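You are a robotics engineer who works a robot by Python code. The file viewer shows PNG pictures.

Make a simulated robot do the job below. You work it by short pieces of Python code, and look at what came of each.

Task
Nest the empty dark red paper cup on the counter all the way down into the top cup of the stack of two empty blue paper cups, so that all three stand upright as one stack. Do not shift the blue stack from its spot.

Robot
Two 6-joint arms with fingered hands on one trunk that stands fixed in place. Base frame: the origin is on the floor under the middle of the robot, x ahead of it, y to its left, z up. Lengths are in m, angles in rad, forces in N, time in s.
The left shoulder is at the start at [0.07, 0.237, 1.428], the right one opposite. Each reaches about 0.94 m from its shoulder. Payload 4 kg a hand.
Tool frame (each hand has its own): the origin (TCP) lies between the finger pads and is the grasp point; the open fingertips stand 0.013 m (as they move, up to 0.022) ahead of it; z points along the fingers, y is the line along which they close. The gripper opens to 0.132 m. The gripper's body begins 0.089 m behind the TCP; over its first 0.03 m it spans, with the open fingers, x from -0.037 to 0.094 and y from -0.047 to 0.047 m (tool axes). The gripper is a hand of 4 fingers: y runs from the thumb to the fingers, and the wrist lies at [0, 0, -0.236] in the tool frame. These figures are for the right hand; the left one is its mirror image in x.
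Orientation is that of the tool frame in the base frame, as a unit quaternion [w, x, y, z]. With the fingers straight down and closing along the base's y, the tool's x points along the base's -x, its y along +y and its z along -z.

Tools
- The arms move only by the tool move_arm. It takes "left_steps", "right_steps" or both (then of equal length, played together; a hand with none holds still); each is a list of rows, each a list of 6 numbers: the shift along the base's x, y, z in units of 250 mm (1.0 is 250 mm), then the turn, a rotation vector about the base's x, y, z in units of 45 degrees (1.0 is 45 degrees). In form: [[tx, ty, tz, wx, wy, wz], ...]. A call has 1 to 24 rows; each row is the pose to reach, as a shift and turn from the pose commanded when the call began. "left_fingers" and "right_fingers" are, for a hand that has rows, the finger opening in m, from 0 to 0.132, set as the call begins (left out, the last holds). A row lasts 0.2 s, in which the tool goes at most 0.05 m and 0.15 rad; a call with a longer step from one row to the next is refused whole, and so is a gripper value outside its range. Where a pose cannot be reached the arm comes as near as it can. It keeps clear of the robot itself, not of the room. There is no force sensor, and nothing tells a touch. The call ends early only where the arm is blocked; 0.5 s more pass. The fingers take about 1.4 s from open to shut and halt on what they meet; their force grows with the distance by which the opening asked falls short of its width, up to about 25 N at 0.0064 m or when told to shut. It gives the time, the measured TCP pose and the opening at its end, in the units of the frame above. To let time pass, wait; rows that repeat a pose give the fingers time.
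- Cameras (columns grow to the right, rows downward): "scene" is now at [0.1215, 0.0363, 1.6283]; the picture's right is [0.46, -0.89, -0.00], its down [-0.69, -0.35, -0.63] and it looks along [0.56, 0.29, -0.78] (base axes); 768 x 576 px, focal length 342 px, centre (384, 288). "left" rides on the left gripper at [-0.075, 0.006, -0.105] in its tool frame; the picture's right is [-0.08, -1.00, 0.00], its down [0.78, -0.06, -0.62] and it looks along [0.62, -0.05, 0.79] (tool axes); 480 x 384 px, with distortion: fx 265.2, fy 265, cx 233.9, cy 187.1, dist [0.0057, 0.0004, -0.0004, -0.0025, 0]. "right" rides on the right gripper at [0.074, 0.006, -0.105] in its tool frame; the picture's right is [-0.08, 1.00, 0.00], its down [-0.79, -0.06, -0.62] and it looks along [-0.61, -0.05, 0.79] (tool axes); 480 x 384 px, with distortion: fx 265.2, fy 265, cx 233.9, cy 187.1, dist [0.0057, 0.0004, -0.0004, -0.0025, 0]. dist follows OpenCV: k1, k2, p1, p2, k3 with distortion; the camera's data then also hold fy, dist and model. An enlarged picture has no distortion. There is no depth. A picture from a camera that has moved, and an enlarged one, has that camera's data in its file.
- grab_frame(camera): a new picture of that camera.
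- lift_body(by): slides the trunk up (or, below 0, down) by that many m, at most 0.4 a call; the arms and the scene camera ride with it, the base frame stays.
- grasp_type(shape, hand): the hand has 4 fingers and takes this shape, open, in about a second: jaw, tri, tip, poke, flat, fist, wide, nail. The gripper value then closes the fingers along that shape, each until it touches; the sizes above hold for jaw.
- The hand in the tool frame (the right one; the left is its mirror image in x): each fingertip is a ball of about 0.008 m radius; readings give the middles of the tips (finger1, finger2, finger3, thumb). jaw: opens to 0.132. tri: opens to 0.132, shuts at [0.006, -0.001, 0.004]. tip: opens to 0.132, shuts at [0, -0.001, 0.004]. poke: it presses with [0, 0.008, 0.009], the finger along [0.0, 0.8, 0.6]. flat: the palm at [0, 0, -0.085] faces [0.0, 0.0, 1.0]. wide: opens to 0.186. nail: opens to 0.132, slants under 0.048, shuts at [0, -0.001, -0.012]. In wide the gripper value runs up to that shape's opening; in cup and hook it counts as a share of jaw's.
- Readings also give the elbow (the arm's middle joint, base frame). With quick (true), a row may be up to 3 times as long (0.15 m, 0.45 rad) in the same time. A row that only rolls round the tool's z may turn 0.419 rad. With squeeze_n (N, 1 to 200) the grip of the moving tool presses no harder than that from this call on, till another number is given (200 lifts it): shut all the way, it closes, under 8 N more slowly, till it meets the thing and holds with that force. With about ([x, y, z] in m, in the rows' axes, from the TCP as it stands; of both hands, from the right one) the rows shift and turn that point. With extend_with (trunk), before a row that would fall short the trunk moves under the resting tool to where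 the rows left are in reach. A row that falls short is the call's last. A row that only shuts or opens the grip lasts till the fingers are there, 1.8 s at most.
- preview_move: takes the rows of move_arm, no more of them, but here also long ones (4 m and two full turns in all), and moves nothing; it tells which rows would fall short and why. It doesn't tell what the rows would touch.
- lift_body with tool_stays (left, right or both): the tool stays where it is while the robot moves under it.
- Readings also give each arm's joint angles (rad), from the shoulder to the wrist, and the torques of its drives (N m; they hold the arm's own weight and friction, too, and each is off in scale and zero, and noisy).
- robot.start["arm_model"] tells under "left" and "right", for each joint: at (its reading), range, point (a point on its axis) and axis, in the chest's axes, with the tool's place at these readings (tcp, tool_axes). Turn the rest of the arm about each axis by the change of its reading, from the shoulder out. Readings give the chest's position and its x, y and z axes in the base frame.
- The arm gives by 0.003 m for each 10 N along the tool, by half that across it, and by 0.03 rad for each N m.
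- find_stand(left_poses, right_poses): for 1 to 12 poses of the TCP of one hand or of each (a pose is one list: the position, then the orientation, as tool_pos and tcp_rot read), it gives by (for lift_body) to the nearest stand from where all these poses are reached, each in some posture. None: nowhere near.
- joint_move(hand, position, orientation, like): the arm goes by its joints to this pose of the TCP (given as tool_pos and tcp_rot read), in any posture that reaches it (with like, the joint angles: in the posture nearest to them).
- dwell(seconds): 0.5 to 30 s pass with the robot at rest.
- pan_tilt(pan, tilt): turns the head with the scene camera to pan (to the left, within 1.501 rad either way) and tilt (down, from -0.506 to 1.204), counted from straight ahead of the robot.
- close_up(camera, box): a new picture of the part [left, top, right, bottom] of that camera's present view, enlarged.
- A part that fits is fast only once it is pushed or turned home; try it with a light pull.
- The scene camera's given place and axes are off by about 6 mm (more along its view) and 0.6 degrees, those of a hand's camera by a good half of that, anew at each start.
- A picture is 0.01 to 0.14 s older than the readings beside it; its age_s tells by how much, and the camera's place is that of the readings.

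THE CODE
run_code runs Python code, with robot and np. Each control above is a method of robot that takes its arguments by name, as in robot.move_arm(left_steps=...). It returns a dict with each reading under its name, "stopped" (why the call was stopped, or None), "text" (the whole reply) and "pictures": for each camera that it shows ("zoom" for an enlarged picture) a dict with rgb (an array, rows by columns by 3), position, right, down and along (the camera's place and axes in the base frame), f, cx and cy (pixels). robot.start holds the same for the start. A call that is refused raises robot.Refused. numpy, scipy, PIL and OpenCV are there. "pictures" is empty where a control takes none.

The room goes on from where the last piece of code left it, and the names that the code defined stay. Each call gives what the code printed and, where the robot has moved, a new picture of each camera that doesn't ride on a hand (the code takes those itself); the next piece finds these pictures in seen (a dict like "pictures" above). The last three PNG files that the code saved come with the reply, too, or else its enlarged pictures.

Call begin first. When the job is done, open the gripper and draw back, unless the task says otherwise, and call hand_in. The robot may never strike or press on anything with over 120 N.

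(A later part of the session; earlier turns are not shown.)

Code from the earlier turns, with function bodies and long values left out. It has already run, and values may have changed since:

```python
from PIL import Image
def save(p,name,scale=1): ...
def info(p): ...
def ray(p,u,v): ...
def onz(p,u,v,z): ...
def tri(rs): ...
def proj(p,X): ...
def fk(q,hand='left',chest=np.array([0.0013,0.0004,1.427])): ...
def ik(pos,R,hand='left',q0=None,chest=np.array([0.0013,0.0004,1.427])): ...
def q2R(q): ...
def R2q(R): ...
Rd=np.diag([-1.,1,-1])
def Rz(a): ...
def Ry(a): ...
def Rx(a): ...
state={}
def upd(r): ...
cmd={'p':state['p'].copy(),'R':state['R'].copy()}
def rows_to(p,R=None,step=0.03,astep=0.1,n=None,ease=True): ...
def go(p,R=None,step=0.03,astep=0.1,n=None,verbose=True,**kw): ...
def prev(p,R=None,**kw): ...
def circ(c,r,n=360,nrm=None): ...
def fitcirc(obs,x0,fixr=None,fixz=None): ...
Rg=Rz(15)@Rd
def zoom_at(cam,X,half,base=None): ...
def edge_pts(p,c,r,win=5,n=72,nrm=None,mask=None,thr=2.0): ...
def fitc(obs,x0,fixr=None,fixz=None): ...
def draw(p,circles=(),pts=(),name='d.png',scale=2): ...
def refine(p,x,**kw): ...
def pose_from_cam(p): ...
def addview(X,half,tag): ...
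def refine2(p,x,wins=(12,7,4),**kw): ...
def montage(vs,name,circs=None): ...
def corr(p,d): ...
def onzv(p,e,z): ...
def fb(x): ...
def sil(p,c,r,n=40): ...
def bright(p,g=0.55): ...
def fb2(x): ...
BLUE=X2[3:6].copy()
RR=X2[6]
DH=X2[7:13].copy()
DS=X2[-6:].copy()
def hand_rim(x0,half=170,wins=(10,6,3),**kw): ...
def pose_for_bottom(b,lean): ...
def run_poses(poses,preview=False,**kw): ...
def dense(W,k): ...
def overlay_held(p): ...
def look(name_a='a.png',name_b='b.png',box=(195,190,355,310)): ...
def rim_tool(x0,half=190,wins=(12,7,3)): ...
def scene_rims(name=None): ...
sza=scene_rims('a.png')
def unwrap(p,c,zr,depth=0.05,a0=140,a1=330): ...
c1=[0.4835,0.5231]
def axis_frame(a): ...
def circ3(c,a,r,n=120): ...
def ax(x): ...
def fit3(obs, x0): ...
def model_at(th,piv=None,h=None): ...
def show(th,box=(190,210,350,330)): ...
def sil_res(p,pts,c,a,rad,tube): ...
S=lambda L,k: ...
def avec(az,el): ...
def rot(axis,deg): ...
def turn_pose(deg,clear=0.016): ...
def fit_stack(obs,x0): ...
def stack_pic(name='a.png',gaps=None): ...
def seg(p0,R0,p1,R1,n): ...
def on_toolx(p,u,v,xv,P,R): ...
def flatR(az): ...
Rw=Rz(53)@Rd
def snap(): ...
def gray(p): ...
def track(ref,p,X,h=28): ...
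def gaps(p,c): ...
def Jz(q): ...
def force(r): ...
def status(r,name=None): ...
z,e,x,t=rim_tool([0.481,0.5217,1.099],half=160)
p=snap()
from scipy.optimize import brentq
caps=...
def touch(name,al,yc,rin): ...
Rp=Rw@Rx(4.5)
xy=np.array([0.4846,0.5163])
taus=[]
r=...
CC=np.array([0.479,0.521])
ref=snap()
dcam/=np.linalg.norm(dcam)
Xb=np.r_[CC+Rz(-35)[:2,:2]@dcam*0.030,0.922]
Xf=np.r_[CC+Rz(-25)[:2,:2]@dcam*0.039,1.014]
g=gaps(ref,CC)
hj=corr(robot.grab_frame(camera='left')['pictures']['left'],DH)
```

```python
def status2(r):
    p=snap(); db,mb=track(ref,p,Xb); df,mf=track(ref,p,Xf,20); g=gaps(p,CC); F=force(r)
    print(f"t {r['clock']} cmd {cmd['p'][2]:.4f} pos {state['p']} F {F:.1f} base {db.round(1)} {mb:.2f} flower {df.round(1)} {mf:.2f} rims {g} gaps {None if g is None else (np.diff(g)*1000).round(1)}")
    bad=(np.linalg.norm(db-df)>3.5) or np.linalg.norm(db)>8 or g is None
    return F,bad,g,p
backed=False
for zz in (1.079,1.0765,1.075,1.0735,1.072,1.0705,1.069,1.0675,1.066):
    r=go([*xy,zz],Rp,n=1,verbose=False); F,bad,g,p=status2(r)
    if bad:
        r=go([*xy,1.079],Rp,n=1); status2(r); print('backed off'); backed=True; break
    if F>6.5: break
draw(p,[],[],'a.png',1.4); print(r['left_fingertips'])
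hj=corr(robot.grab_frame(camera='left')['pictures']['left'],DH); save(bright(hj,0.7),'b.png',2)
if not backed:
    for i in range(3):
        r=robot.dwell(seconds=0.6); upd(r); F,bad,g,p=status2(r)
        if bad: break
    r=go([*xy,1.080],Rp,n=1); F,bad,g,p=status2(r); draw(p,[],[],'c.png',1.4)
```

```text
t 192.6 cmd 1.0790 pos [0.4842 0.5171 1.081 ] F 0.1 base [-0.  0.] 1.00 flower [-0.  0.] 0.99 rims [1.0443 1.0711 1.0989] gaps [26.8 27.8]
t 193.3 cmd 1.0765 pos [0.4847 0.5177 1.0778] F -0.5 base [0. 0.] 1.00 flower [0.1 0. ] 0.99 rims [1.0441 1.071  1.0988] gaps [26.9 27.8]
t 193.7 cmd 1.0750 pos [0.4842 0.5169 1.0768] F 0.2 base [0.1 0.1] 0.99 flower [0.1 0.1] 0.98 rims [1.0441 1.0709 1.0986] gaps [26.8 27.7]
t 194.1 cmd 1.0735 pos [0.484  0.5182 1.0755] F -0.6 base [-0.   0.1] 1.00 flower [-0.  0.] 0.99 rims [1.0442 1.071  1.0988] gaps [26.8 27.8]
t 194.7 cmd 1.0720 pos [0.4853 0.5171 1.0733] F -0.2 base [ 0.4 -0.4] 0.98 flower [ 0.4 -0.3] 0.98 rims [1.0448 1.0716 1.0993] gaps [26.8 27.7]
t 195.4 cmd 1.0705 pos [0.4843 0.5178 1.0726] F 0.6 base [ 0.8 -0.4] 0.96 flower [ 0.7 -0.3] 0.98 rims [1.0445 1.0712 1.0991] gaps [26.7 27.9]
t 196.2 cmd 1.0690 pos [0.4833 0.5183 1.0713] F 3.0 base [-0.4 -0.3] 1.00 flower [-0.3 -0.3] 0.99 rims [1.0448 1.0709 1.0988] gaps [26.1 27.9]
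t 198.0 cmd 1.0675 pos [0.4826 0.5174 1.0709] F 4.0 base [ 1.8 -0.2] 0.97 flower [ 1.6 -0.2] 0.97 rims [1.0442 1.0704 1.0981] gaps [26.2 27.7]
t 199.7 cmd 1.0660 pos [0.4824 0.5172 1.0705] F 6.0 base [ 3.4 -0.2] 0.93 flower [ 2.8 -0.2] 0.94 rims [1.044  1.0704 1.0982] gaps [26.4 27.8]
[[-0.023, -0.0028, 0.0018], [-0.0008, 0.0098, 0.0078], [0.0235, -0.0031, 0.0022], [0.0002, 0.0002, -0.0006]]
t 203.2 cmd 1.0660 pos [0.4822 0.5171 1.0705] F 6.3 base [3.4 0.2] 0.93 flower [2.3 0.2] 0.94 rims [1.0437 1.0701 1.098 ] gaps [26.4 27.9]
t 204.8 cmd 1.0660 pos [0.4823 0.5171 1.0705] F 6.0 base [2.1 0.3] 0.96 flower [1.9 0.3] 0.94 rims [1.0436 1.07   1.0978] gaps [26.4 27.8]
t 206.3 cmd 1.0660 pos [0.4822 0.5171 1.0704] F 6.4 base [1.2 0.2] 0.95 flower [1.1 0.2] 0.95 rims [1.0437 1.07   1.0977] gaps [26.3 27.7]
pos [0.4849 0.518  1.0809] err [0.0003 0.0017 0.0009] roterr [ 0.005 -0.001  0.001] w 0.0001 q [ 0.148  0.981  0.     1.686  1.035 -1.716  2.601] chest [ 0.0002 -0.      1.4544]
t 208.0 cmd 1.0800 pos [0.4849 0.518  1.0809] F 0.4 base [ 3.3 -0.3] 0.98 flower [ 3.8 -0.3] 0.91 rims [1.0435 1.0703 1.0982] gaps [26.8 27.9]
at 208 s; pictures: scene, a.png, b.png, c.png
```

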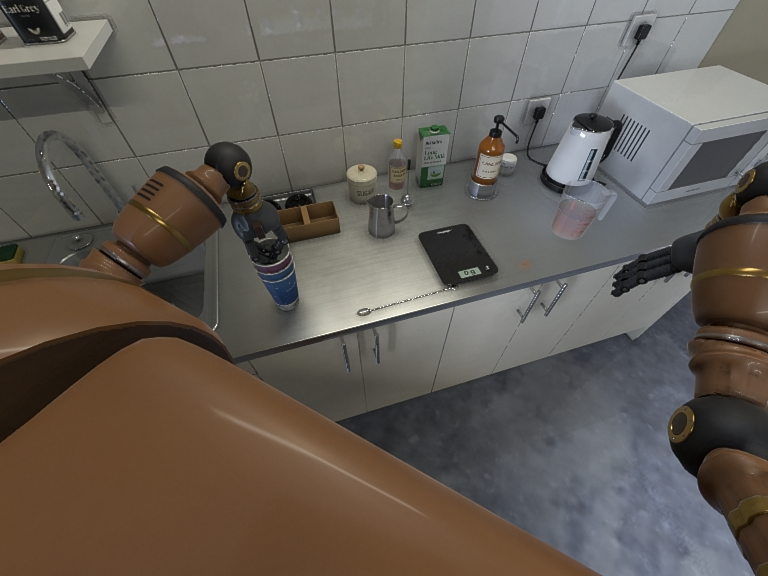

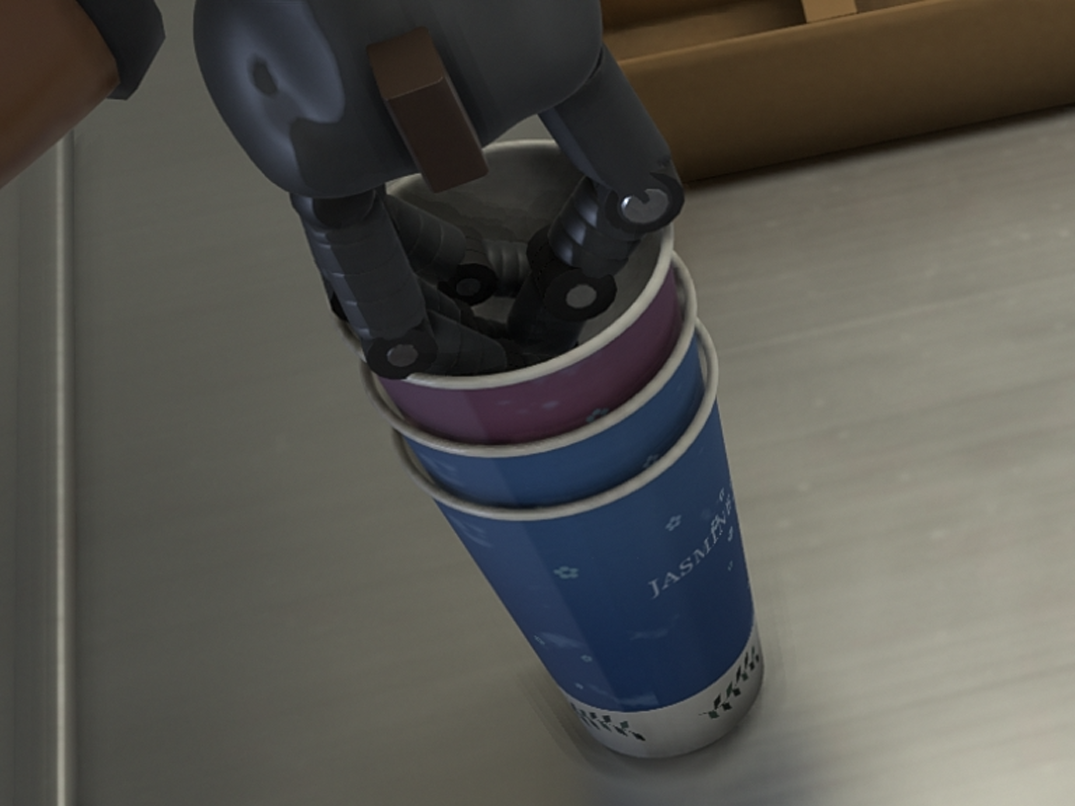

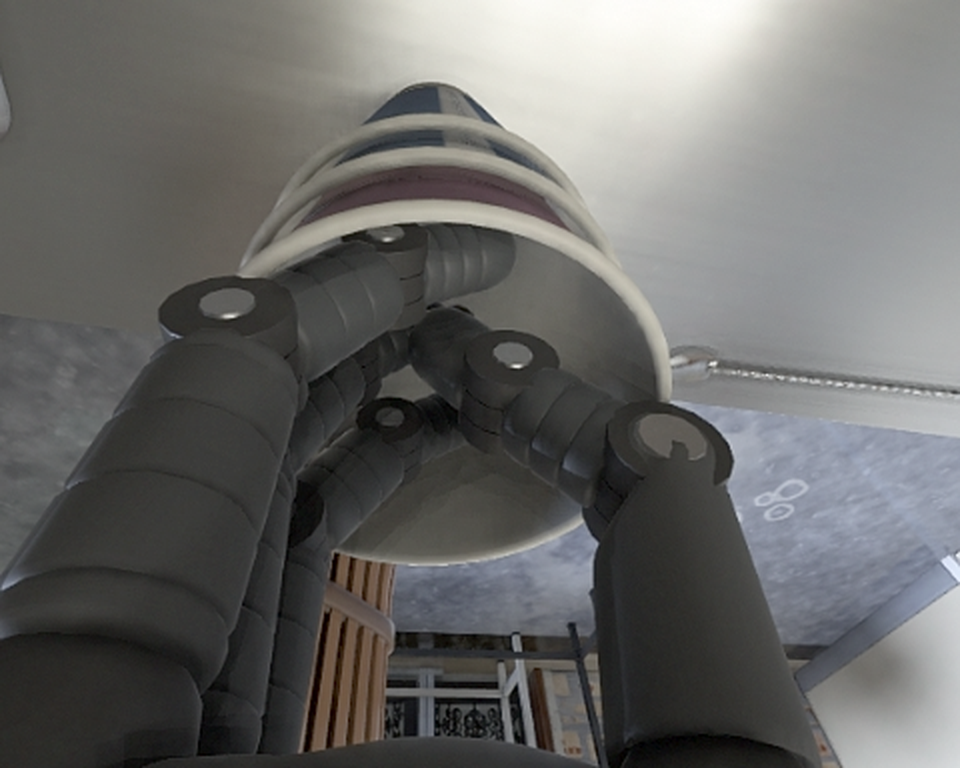

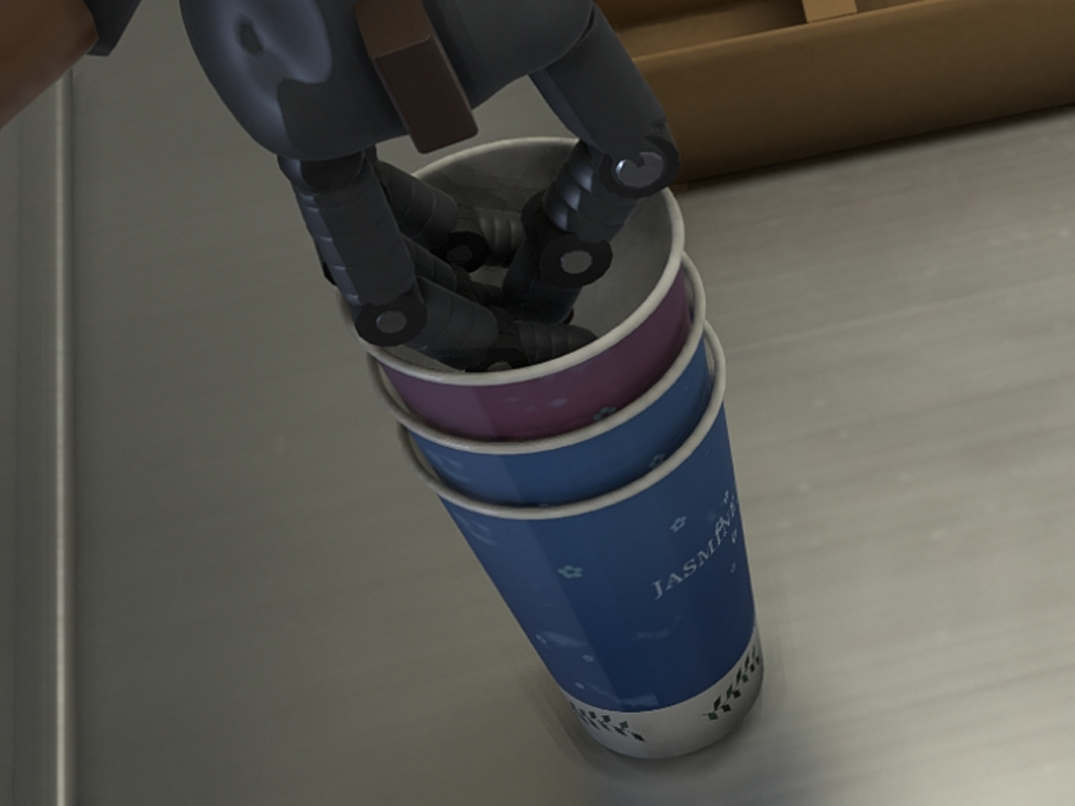

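```python
r=go([*xy,1.14],Rp,step=0.01)
r=go([0.481,0.5195,1.14],Rw,n=4,left_fingers=0.125,squeeze_n=3); r=go(cmd['p'],n=5)
z,e,x,t=rim_tool([0.4815,0.519,1.099],half=160)
pn=snap(); g=gaps(pn,x[:2]); print(g,np.diff(g))
c2=x[:2]
ims=[unwrap(sza,c1,1.095,0.045),unwrap(sza,c1,1.0712,0.036),unwrap(sza,c1,1.045,0.04),unwrap(pn,c2,1.099,0.036),unwrap(pn,c2,1.0715,0.036),unwrap(pn,c2,1.0447,0.04)]
Image.fromarray(np.vstack(ims)).save('b.png'); draw(pn,[circ([0.4808,0.5217,0.9105],0.029,40)],[],'a.png',1.4)
```

```text
pos [0.484  0.518  1.1421] err [-0.0006  0.0017  0.0021] roterr [ 0.005 -0.001  0.002] w 0.0001 q [ 0.211  1.072  0.     1.74   1.143 -1.791  2.66 ] chest [ 0.0002 -0.0001  1.4545]
pos [0.4808 0.5216 1.1411] err [-0.0002  0.0021  0.0011] roterr [ 0.003 -0.001  0.001] w 0.1228 q [ 0.271  0.998  0.     1.723  1.035 -1.92   2.632] chest [ 0.0005 -0.0001  1.4545]
pos [0.4808 0.5216 1.1412] err [-0.0002  0.0021  0.0012] roterr [ 0.003 -0.001  0.001] w 0.1234 q [ 0.272  0.998  0.     1.723  1.035 -1.92   2.632] chest [ 0.0003 -0.      1.4545]
rim [0.4797 0.5193 1.0992 0.045 ] 0.00011 68 in tool [ 0.0011 -0.0007  0.0425] tool by cam [0.4797 0.5205 1.1417]
[1.0444 1.0713 1.0994] [0.0269 0.0281]
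at 213 s; pictures: scene, b.png, a.png
```

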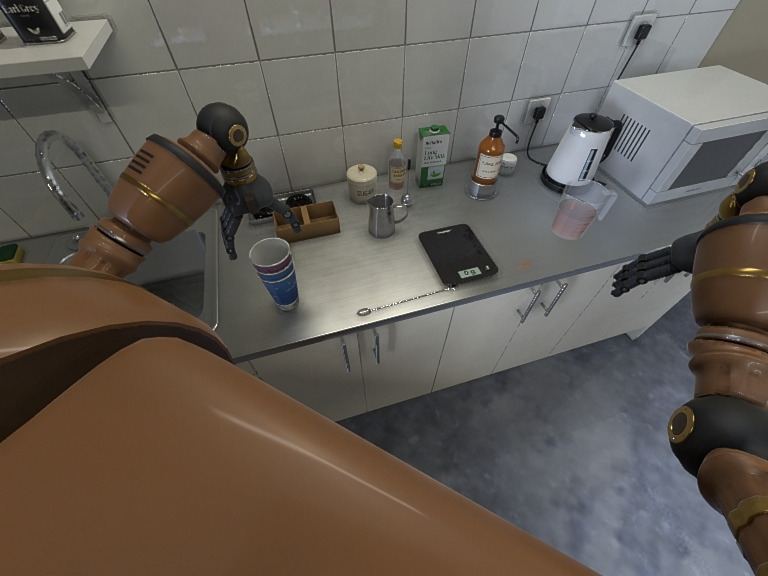

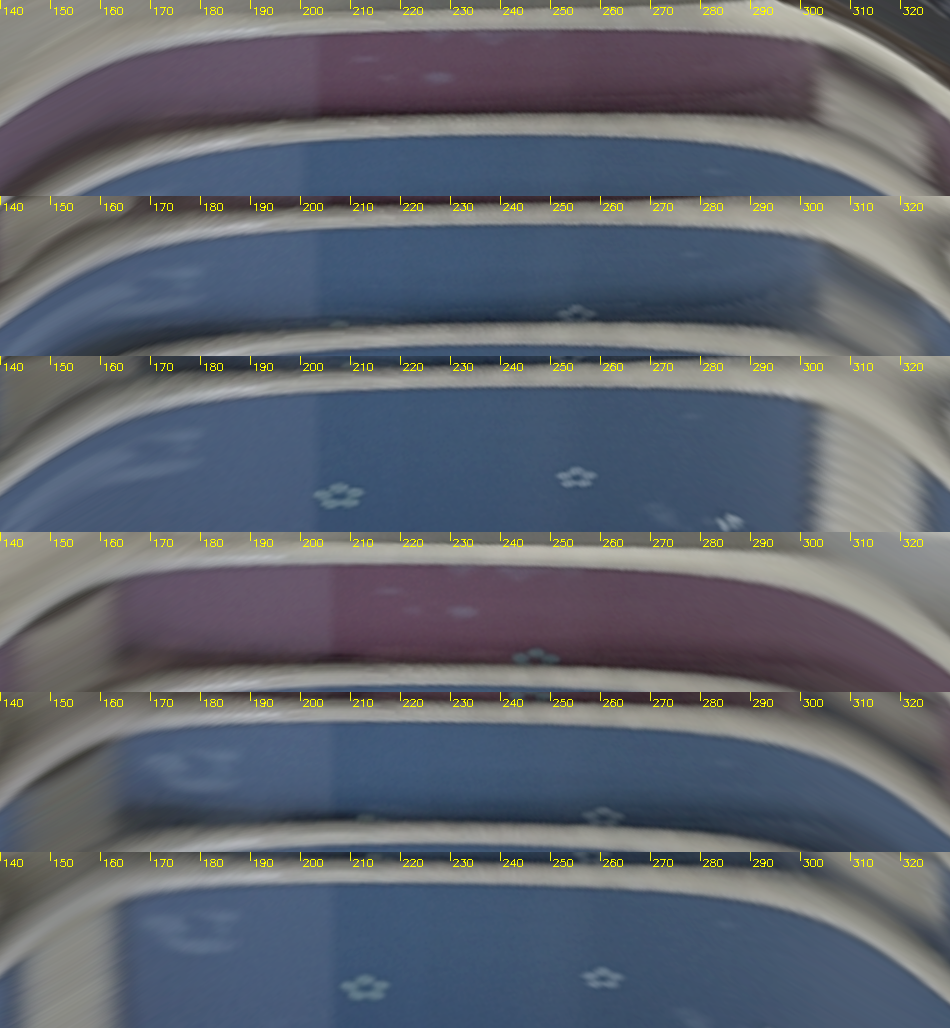

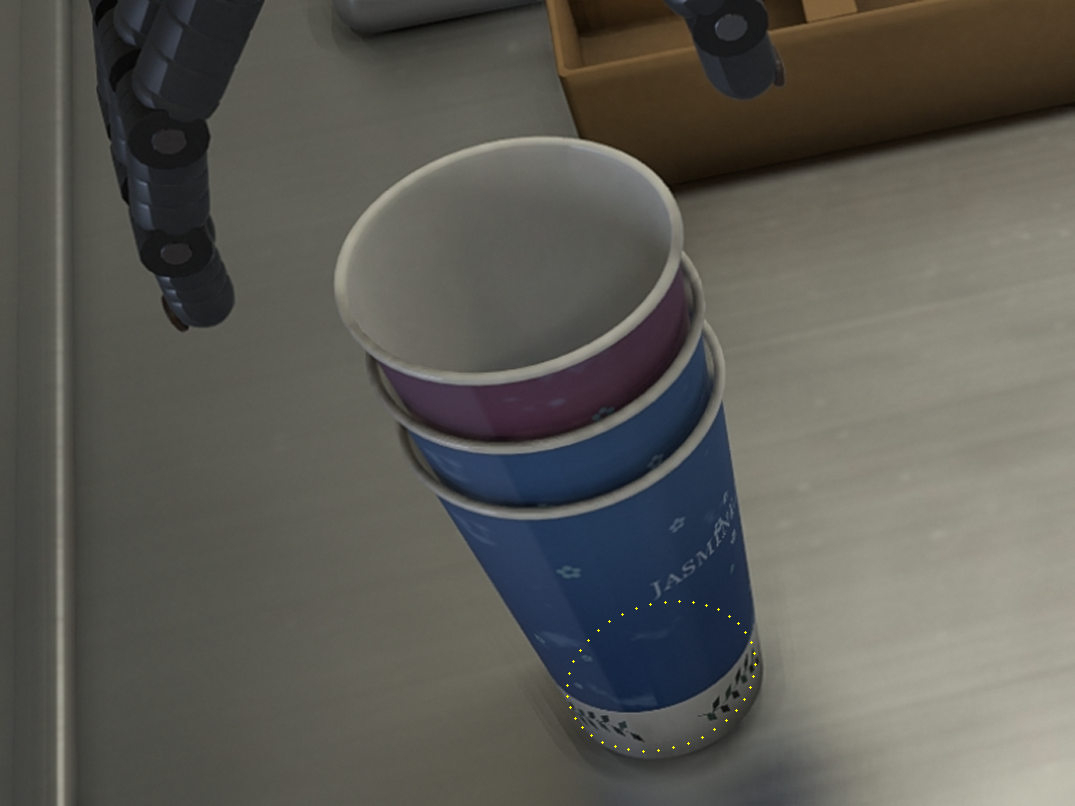

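```python
c=np.array([0.4797,0.5193]); xy=c+0.0042*Rw[:2,1]+np.array([0.0003,-0.0017])
r=go([*xy,1.0935],Rw,step=0.012,left_fingers=0.106)
z,e,x,t=rim_tool([*c,1.099]); CC=c.copy(); ref=snap()
dcam=np.array(ref['position'][:2])-CC; dcam/=np.linalg.norm(dcam)
Xb=np.r_[CC+Rz(-30)[:2,:2]@dcam*0.030,0.922]; Xf=np.r_[CC+Rz(-20)[:2,:2]@dcam*0.039,1.014]
r=go(cmd['p'],n=1,left_fingers=0.0,squeeze_n=2.5); r=go(cmd['p'],n=4); print(r['left_fingertips']); status2(r)
r=go([*xy,1.108],Rw,n=5); F,bad,g,p=status2(r); draw(p,[circ([0.4808,0.5217,0.9105],0.029,40)],[],'a.png',1.4)
hj=corr(robot.close_up(camera='left',box=[90,30,390,270])['pictures']['zoom'],DH); save(bright(hj,0.8),'b.png',2)
```

```text
pos [0.4758 0.5218 1.0944] err [-0.0008  0.0017  0.0009] roterr [ 0.003 -0.001  0.001] w 0.1059 q [ 0.19   0.962  0.     1.698  0.983 -1.831  2.604] chest [0.0003 0.0001 1.4545]
rim [0.4806 0.5182 1.0985 0.045 ] 0.00012 70 in tool [-0.0007 -0.0044 -0.0049] tool by cam [0.4767 0.5203 1.0936]
pos [0.4771 0.5213 1.0946] err [0.0005 0.0012 0.0011] roterr [ 0.003 -0.001  0.001] w 0.0715 q [ 0.194  0.96   0.     1.696  0.981 -1.833  2.602] chest [ 0.0002 -0.      1.4545]
pos [0.4771 0.5212 1.0946] err [0.0005 0.0011 0.0011] roterr [ 0.003 -0.001  0.001] w 0.0709 q [ 0.194  0.96   0.     1.696  0.981 -1.833  2.602] chest [ 0.0002 -0.      1.4545]
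[[-0.0227, 0.041, 0.0049], [0.0002, 0.0434, 0.0056], [0.0223, 0.0391, 0.0056], [-0.0004, -0.0494, 0.0033]]
t 216.4 cmd 1.0935 pos [0.4771 0.5212 1.0946] F -0.3 base [ 1.7 -0.8] 0.95 flower [-0.4 -0.4] 0.97 rims [1.0458 1.0727 1.1006] gaps [26.9 27.9]
pos [0.476  0.5223 1.1102] err [-0.0006  0.0022  0.0022] roterr [ 0.003 -0.001  0.001] w 0.0709 q [ 0.208  0.983  0.     1.71   1.009 -1.852  2.616] chest [0.0002 0.0001 1.4545]
t 217.7 cmd 1.1080 pos [0.476  0.5223 1.1102] F -0.4 base [-2.1 -9.3] 0.88 flower [-4.6 -9.3] 0.93 rims [1.03785 1.06035 1.08745] gaps [22.5 27.1]
at 218 s; pictures: scene, a.png, b.png
```

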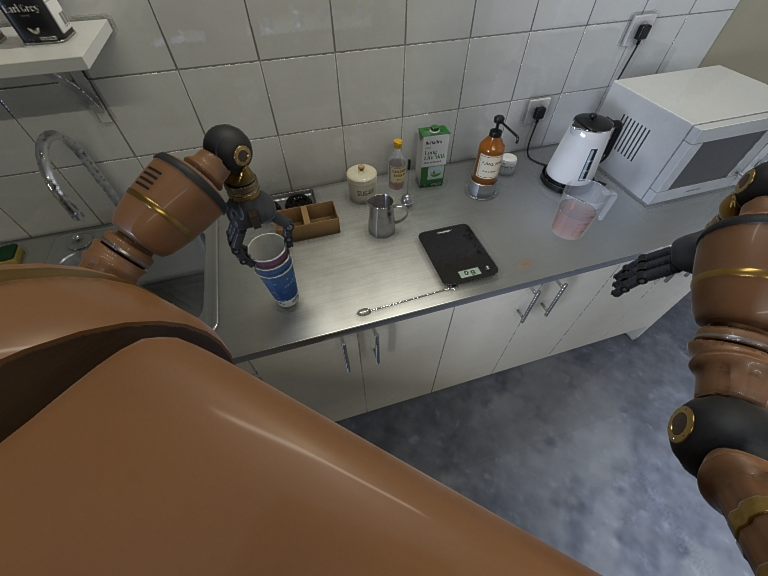

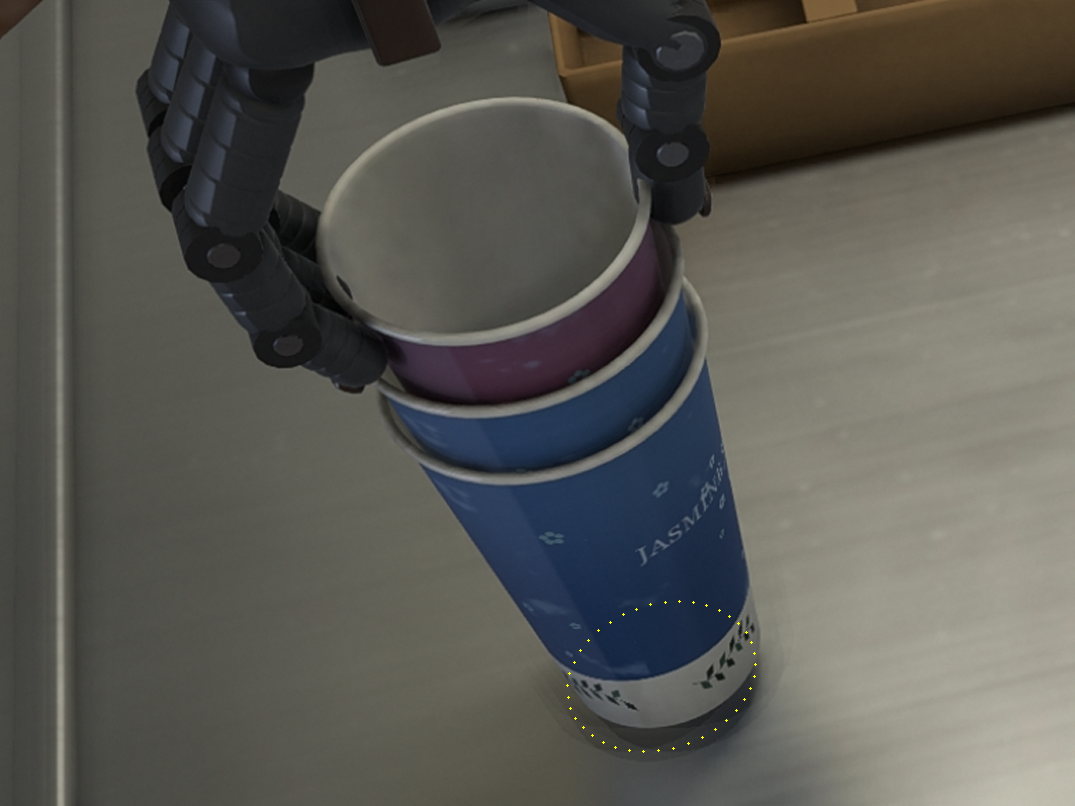

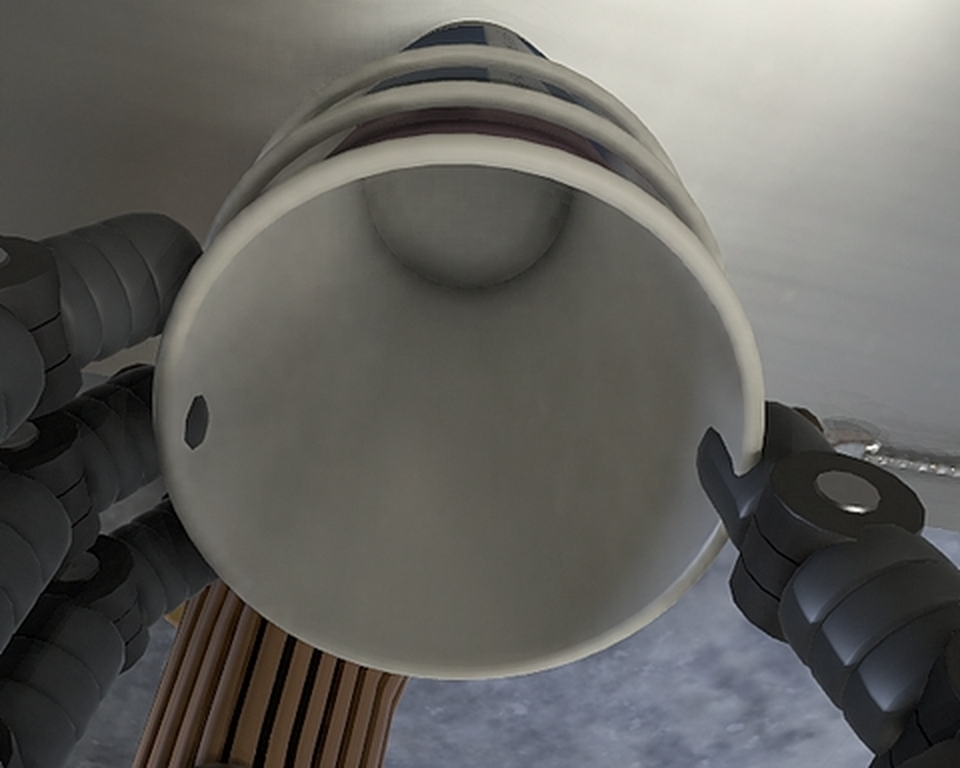

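```python
xy2=xy+np.array([0.0005,0.002])
r=go([*xy2,1.099],Rw,n=4); r=go([*xy2,1.0935],Rw,n=4); F,bad,g,p=status2(r); draw(p,[circ([0.4808,0.5217,0.9105],0.029,40)],[],'c.png',1.4)
r=go(cmd['p'],n=2,left_fingers=0.125); r=go(cmd['p'],n=2)
r=go([0.481,0.5195,1.145],Rw,step=0.012)
z,e,x,t=rim_tool([0.481,0.521,1.099],half=160); draw(z,[circ(x[:3],RR,90)],e,'b.png')
pn=snap(); g=gaps(pn,x[:2]); print(g,np.diff(g)); draw(pn,[circ([0.4808,0.5217,0.9105],0.029,40)],[],'a.png',1.4)
print('offset from first spot (mm)',((x[:2]-BLUE[:2])*1000).round(1))
```

```text
pos [0.4767 0.5245 1.1007] err [-0.0004  0.0024  0.0017] roterr [ 0.003 -0.001  0.001] w 0.0709 q [ 0.197  0.974  0.     1.698  0.997 -1.836  2.606] chest [0.0001 0.0002 1.4545]
pos [0.4762 0.5232 1.0945] err [-0.0009  0.0011  0.001 ] roterr [ 0.003 -0.001  0.001] w 0.0709 q [ 0.194  0.965  0.     1.689  0.984 -1.829  2.597] chest [0.0002 0.0001 1.4545]
t 220.4 cmd 1.0935 pos [0.4762 0.5232 1.0945] F -1.0 base [-0.4 -3. ] 0.96 flower [-2.7 -1.9] 0.92 rims [1.0491 1.076  1.1039] gaps [26.9 27.9]
pos [0.4762 0.5232 1.0948] err [-0.0009  0.0011  0.0013] roterr [ 0.003 -0.001  0.001] w 0.1261 q [ 0.194  0.965  0.     1.689  0.984 -1.829  2.597] chest [ 0.0002 -0.      1.4545]
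pos [0.4762 0.5232 1.0948] err [-0.0009  0.0011  0.0013] roterr [ 0.003 -0.001  0.001] w 0.1256 q [ 0.194  0.965  0.     1.689  0.984 -1.829  2.597] chest [ 0.0002 -0.      1.4545]
pos [0.4796 0.522  1.1467] err [-0.0014  0.0025  0.0017] roterr [ 0.005 -0.002  0.001] w 0.1258 q [ 0.274  1.009  0.     1.728  1.049 -1.923  2.637] chest [ 0.0001 -0.0001  1.4545]
rim [0.4819 0.521  1.097  0.045 ] 0.00019 69 in tool [-0.0012 -0.0037  0.048 ] tool by cam [0.4781 0.5222 1.145 ]
[1.0444 1.0714 1.0991] [0.027  0.0277]
offset from first spot (mm) [ 0.7 -0.4]
at 224 s; pictures: scene, c.png, b.png, a.png
```

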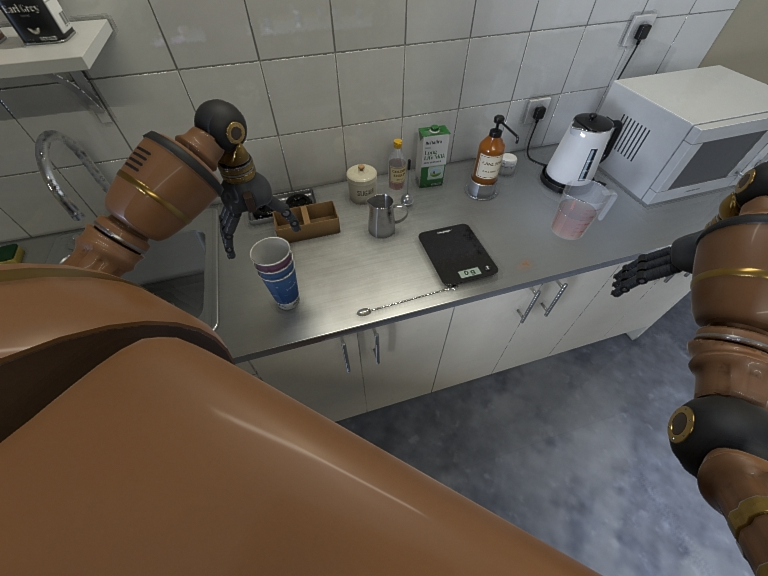

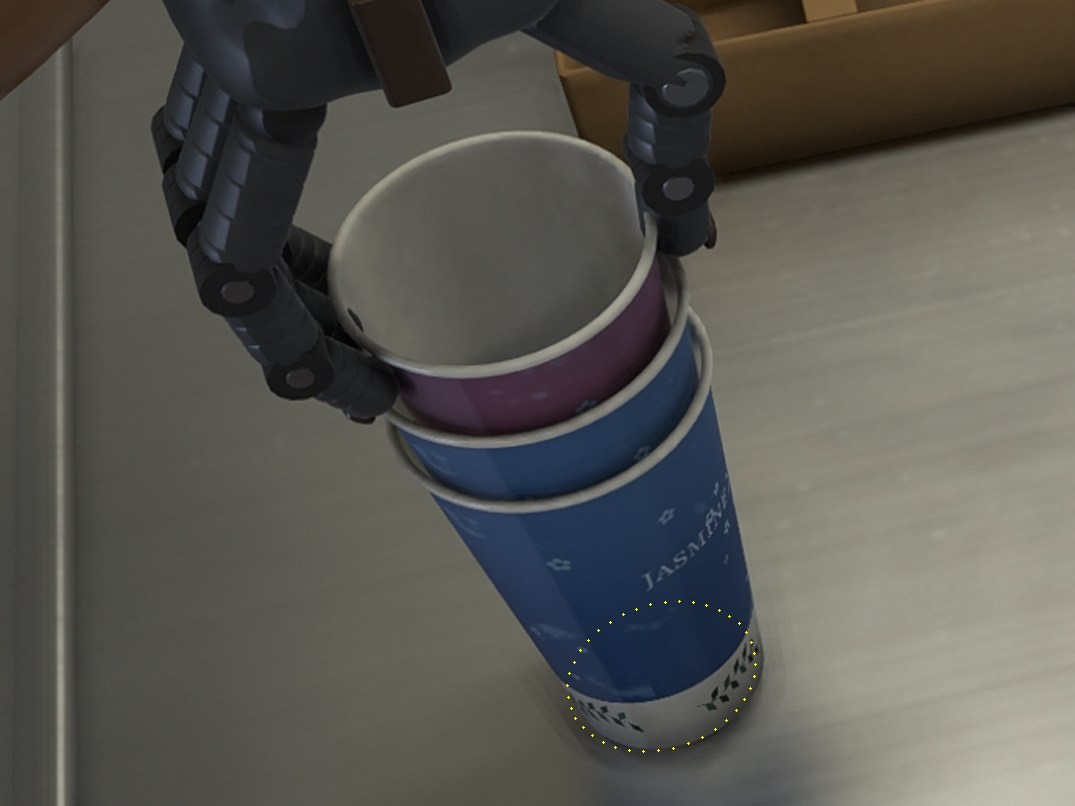

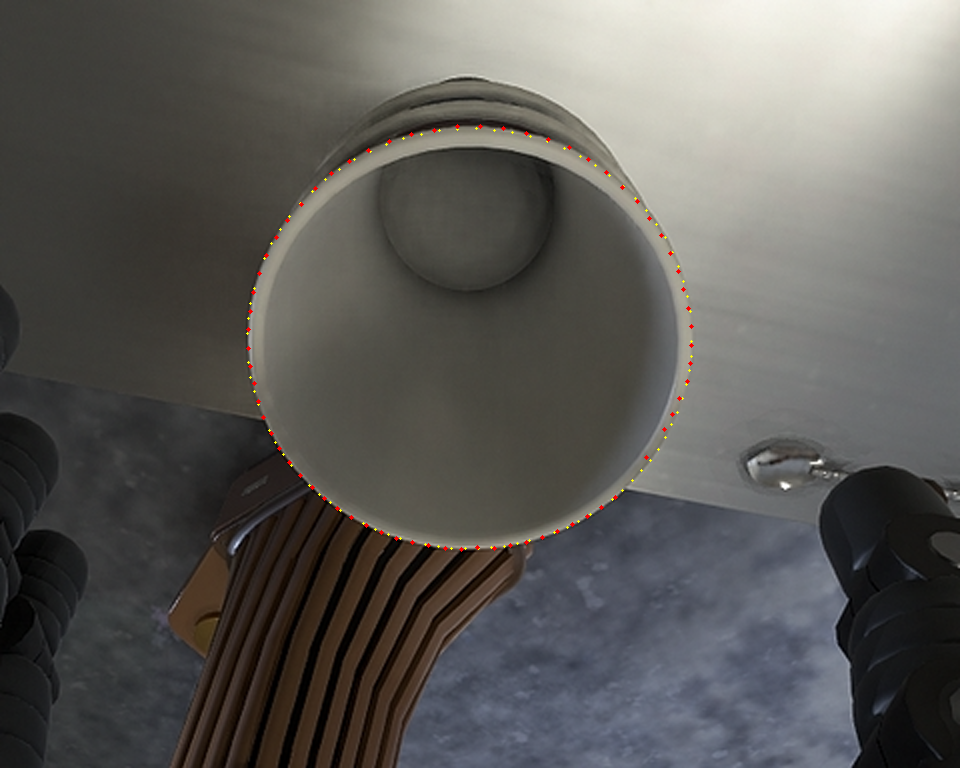

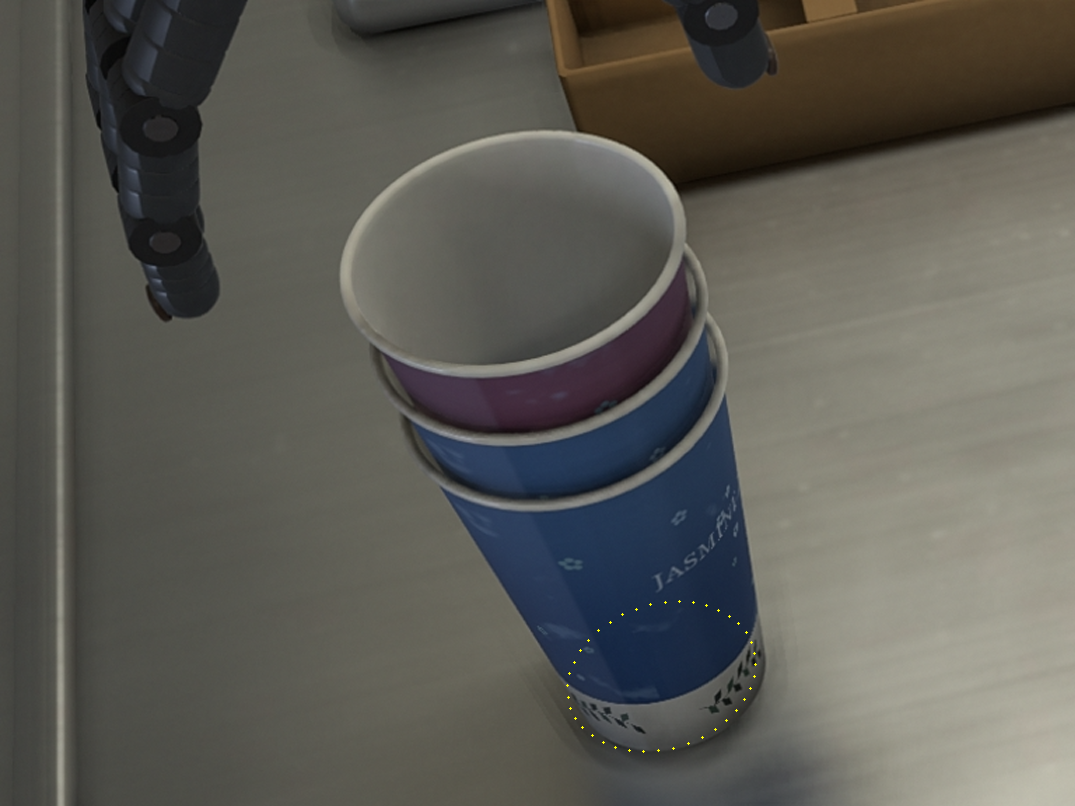

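```python
r=go([0.49,0.523,1.158],Rg,astep=0.12,left_fingers=0.132)
rr=prev([0.61,0.43,1.17],Ry(-17)@Rg)
if 'every row is in reach' in rr['text']:
    r=go([0.61,0.43,1.17],Ry(-17)@Rg)
    rr=prev([0.70,0.20,1.17],Ry(-12)@Rd)
    if 'every row is in reach' in rr['text']: r=go([0.70,0.20,1.17],Ry(-12)@Rd)
r=robot.dwell(seconds=3); upd(r)
pf=snap(); draw(pf,[circ([0.4808,0.5217,0.9105],0.029,40)],[],'a.png',1.4)
```

```text
pos [0.4889 0.5263 1.1589] err [-0.0011  0.0033  0.0009] roterr [-0.002 -0.002  0.005] w 0.1322 q [ 0.346  0.972  0.     1.688  1.012 -1.979  1.941] chest [0.0002 0.0001 1.4545]
every row is in reach
left fingertips at the last pose, as now bent (base frame): [[0.614, 0.509, 1.167], [0.593, 0.503, 1.161], [0.572, 0.497, 1.153], [0.63, 0.358, 1.173]]
pos [0.6068 0.4316 1.174 ] err [-0.0032  0.0016  0.004 ] roterr [-0.002  0.001  0.002] w 0.1322 q [ 0.536  0.599  0.     1.698  0.623 -1.915  1.911] chest [-0.0002  0.0003  1.4545]
every row is in reach
left fingertips at the last pose, as now bent (base frame): [[0.723, 0.276, 1.171], [0.7, 0.276, 1.166], [0.678, 0.275, 1.161], [0.701, 0.126, 1.167]]
pos [0.6531 0.3217 1.1715] err [-0.0469  0.1217  0.0015] roterr [-0.036 -0.054  0.135] w 0.1322 q [ 0.672  0.229  0.     1.609  0.236 -2.016  1.723] chest [0.0002 0.0003 1.4545]
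at 232 s; pictures: scene, a.png
```

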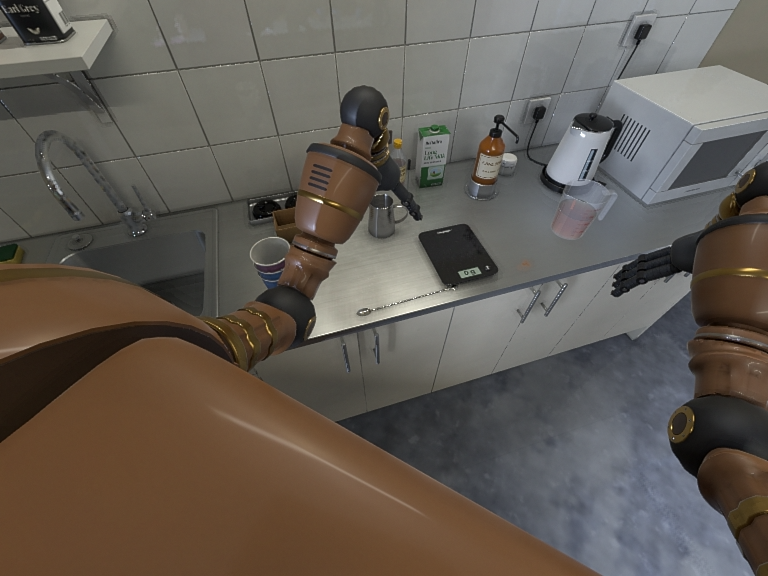

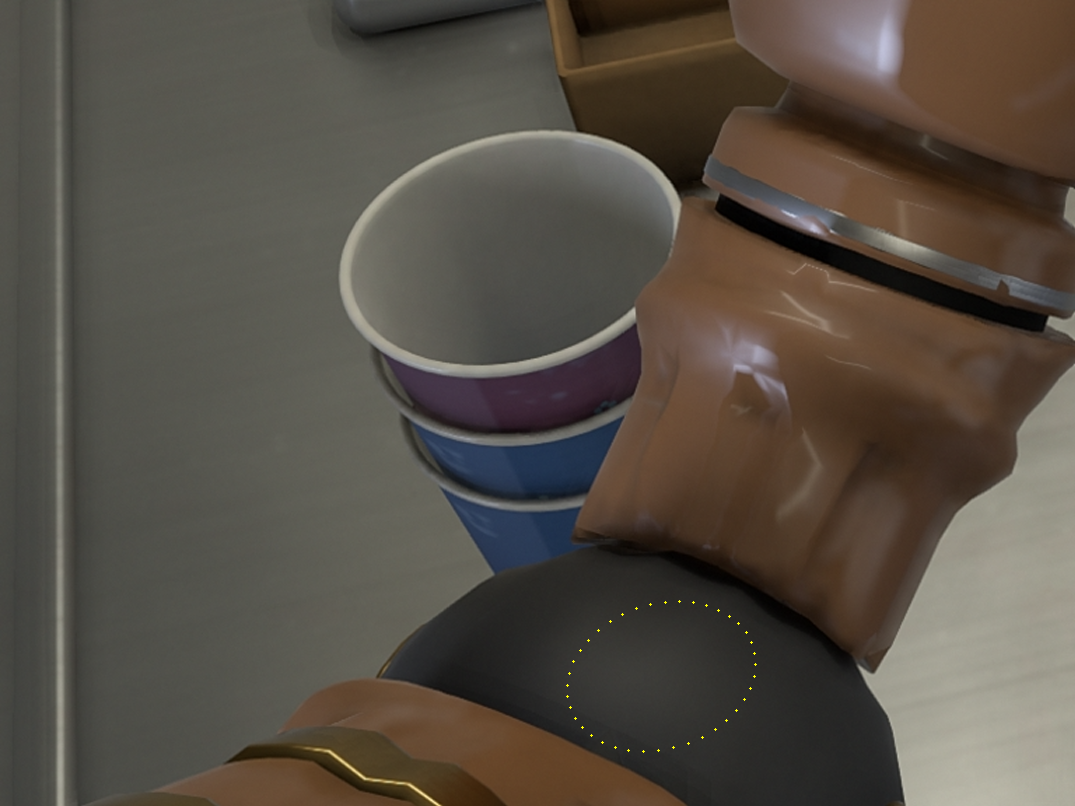

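```python
cmd['p']=state['p'].copy(); cmd['R']=state['R'].copy()
Rf=Ry(-28)@Rz(8)@Rd
rr=prev([0.68,0.27,1.17],Rf,n=6)
if 'every row is in reach' in rr['text']: r=go([0.68,0.27,1.17],Rf,n=6); print(r['stopped'])
pf=corr(robot.close_up(camera='scene',box=[190,150,520,398])['pictures']['zoom'],DS); draw(pf,[circ([0.4808,0.5217,0.9105],0.029,40)],[],'a.png',1.4)
p=snap(); g=gaps(p,np.array([0.4819,0.521])); print(g, None if g is None else np.diff(g))
```

```text
every row is in reach
left fingertips at the last pose, as now bent (base frame): [[0.695, 0.346, 1.17], [0.675, 0.343, 1.159], [0.655, 0.34, 1.148], [0.693, 0.194, 1.17]]
pos [0.6809 0.2688 1.1705] err [ 0.0009 -0.0012  0.0005] roterr [-0.001  0.005  0.   ] w 0.1322 q [ 0.592  0.096  0.     1.707  0.099 -1.812  1.724] chest [ 0.0003 -0.0005  1.4545]
None
[1.0443 1.0714 1.0993] [0.0271 0.0279]
at 234 s; pictures: scene, a.png
```

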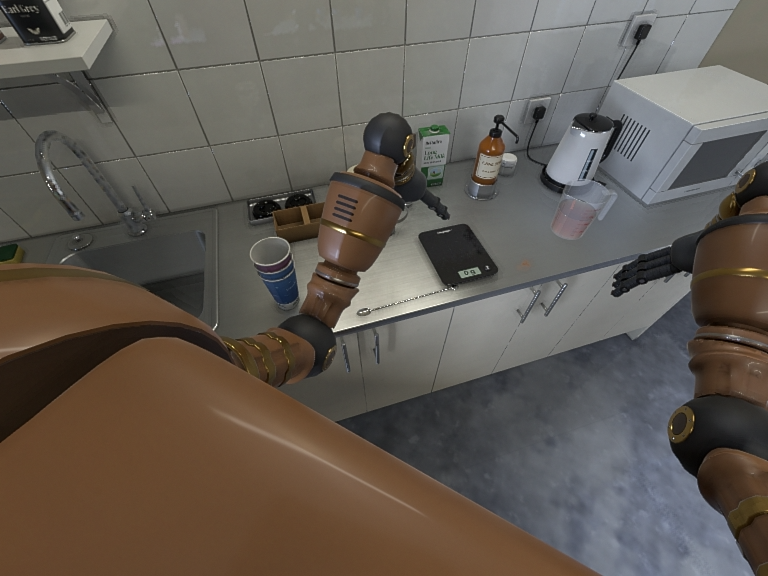

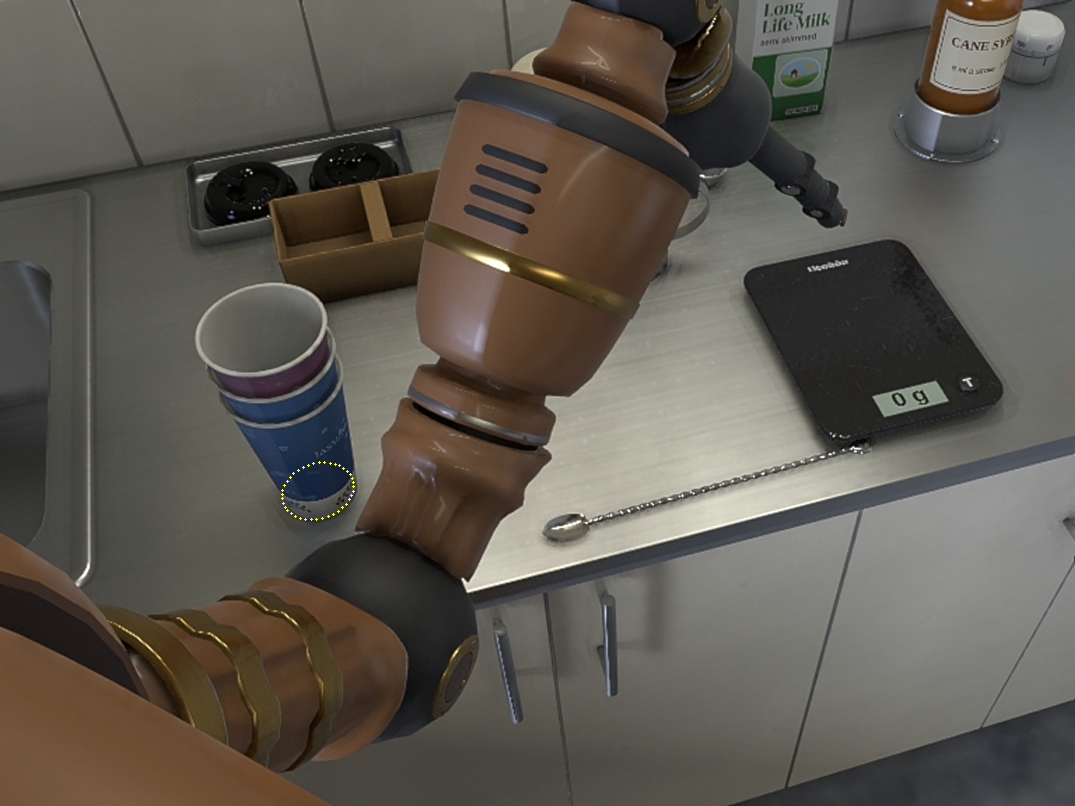

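Request:
hand_in()

```text
Handed in.
```

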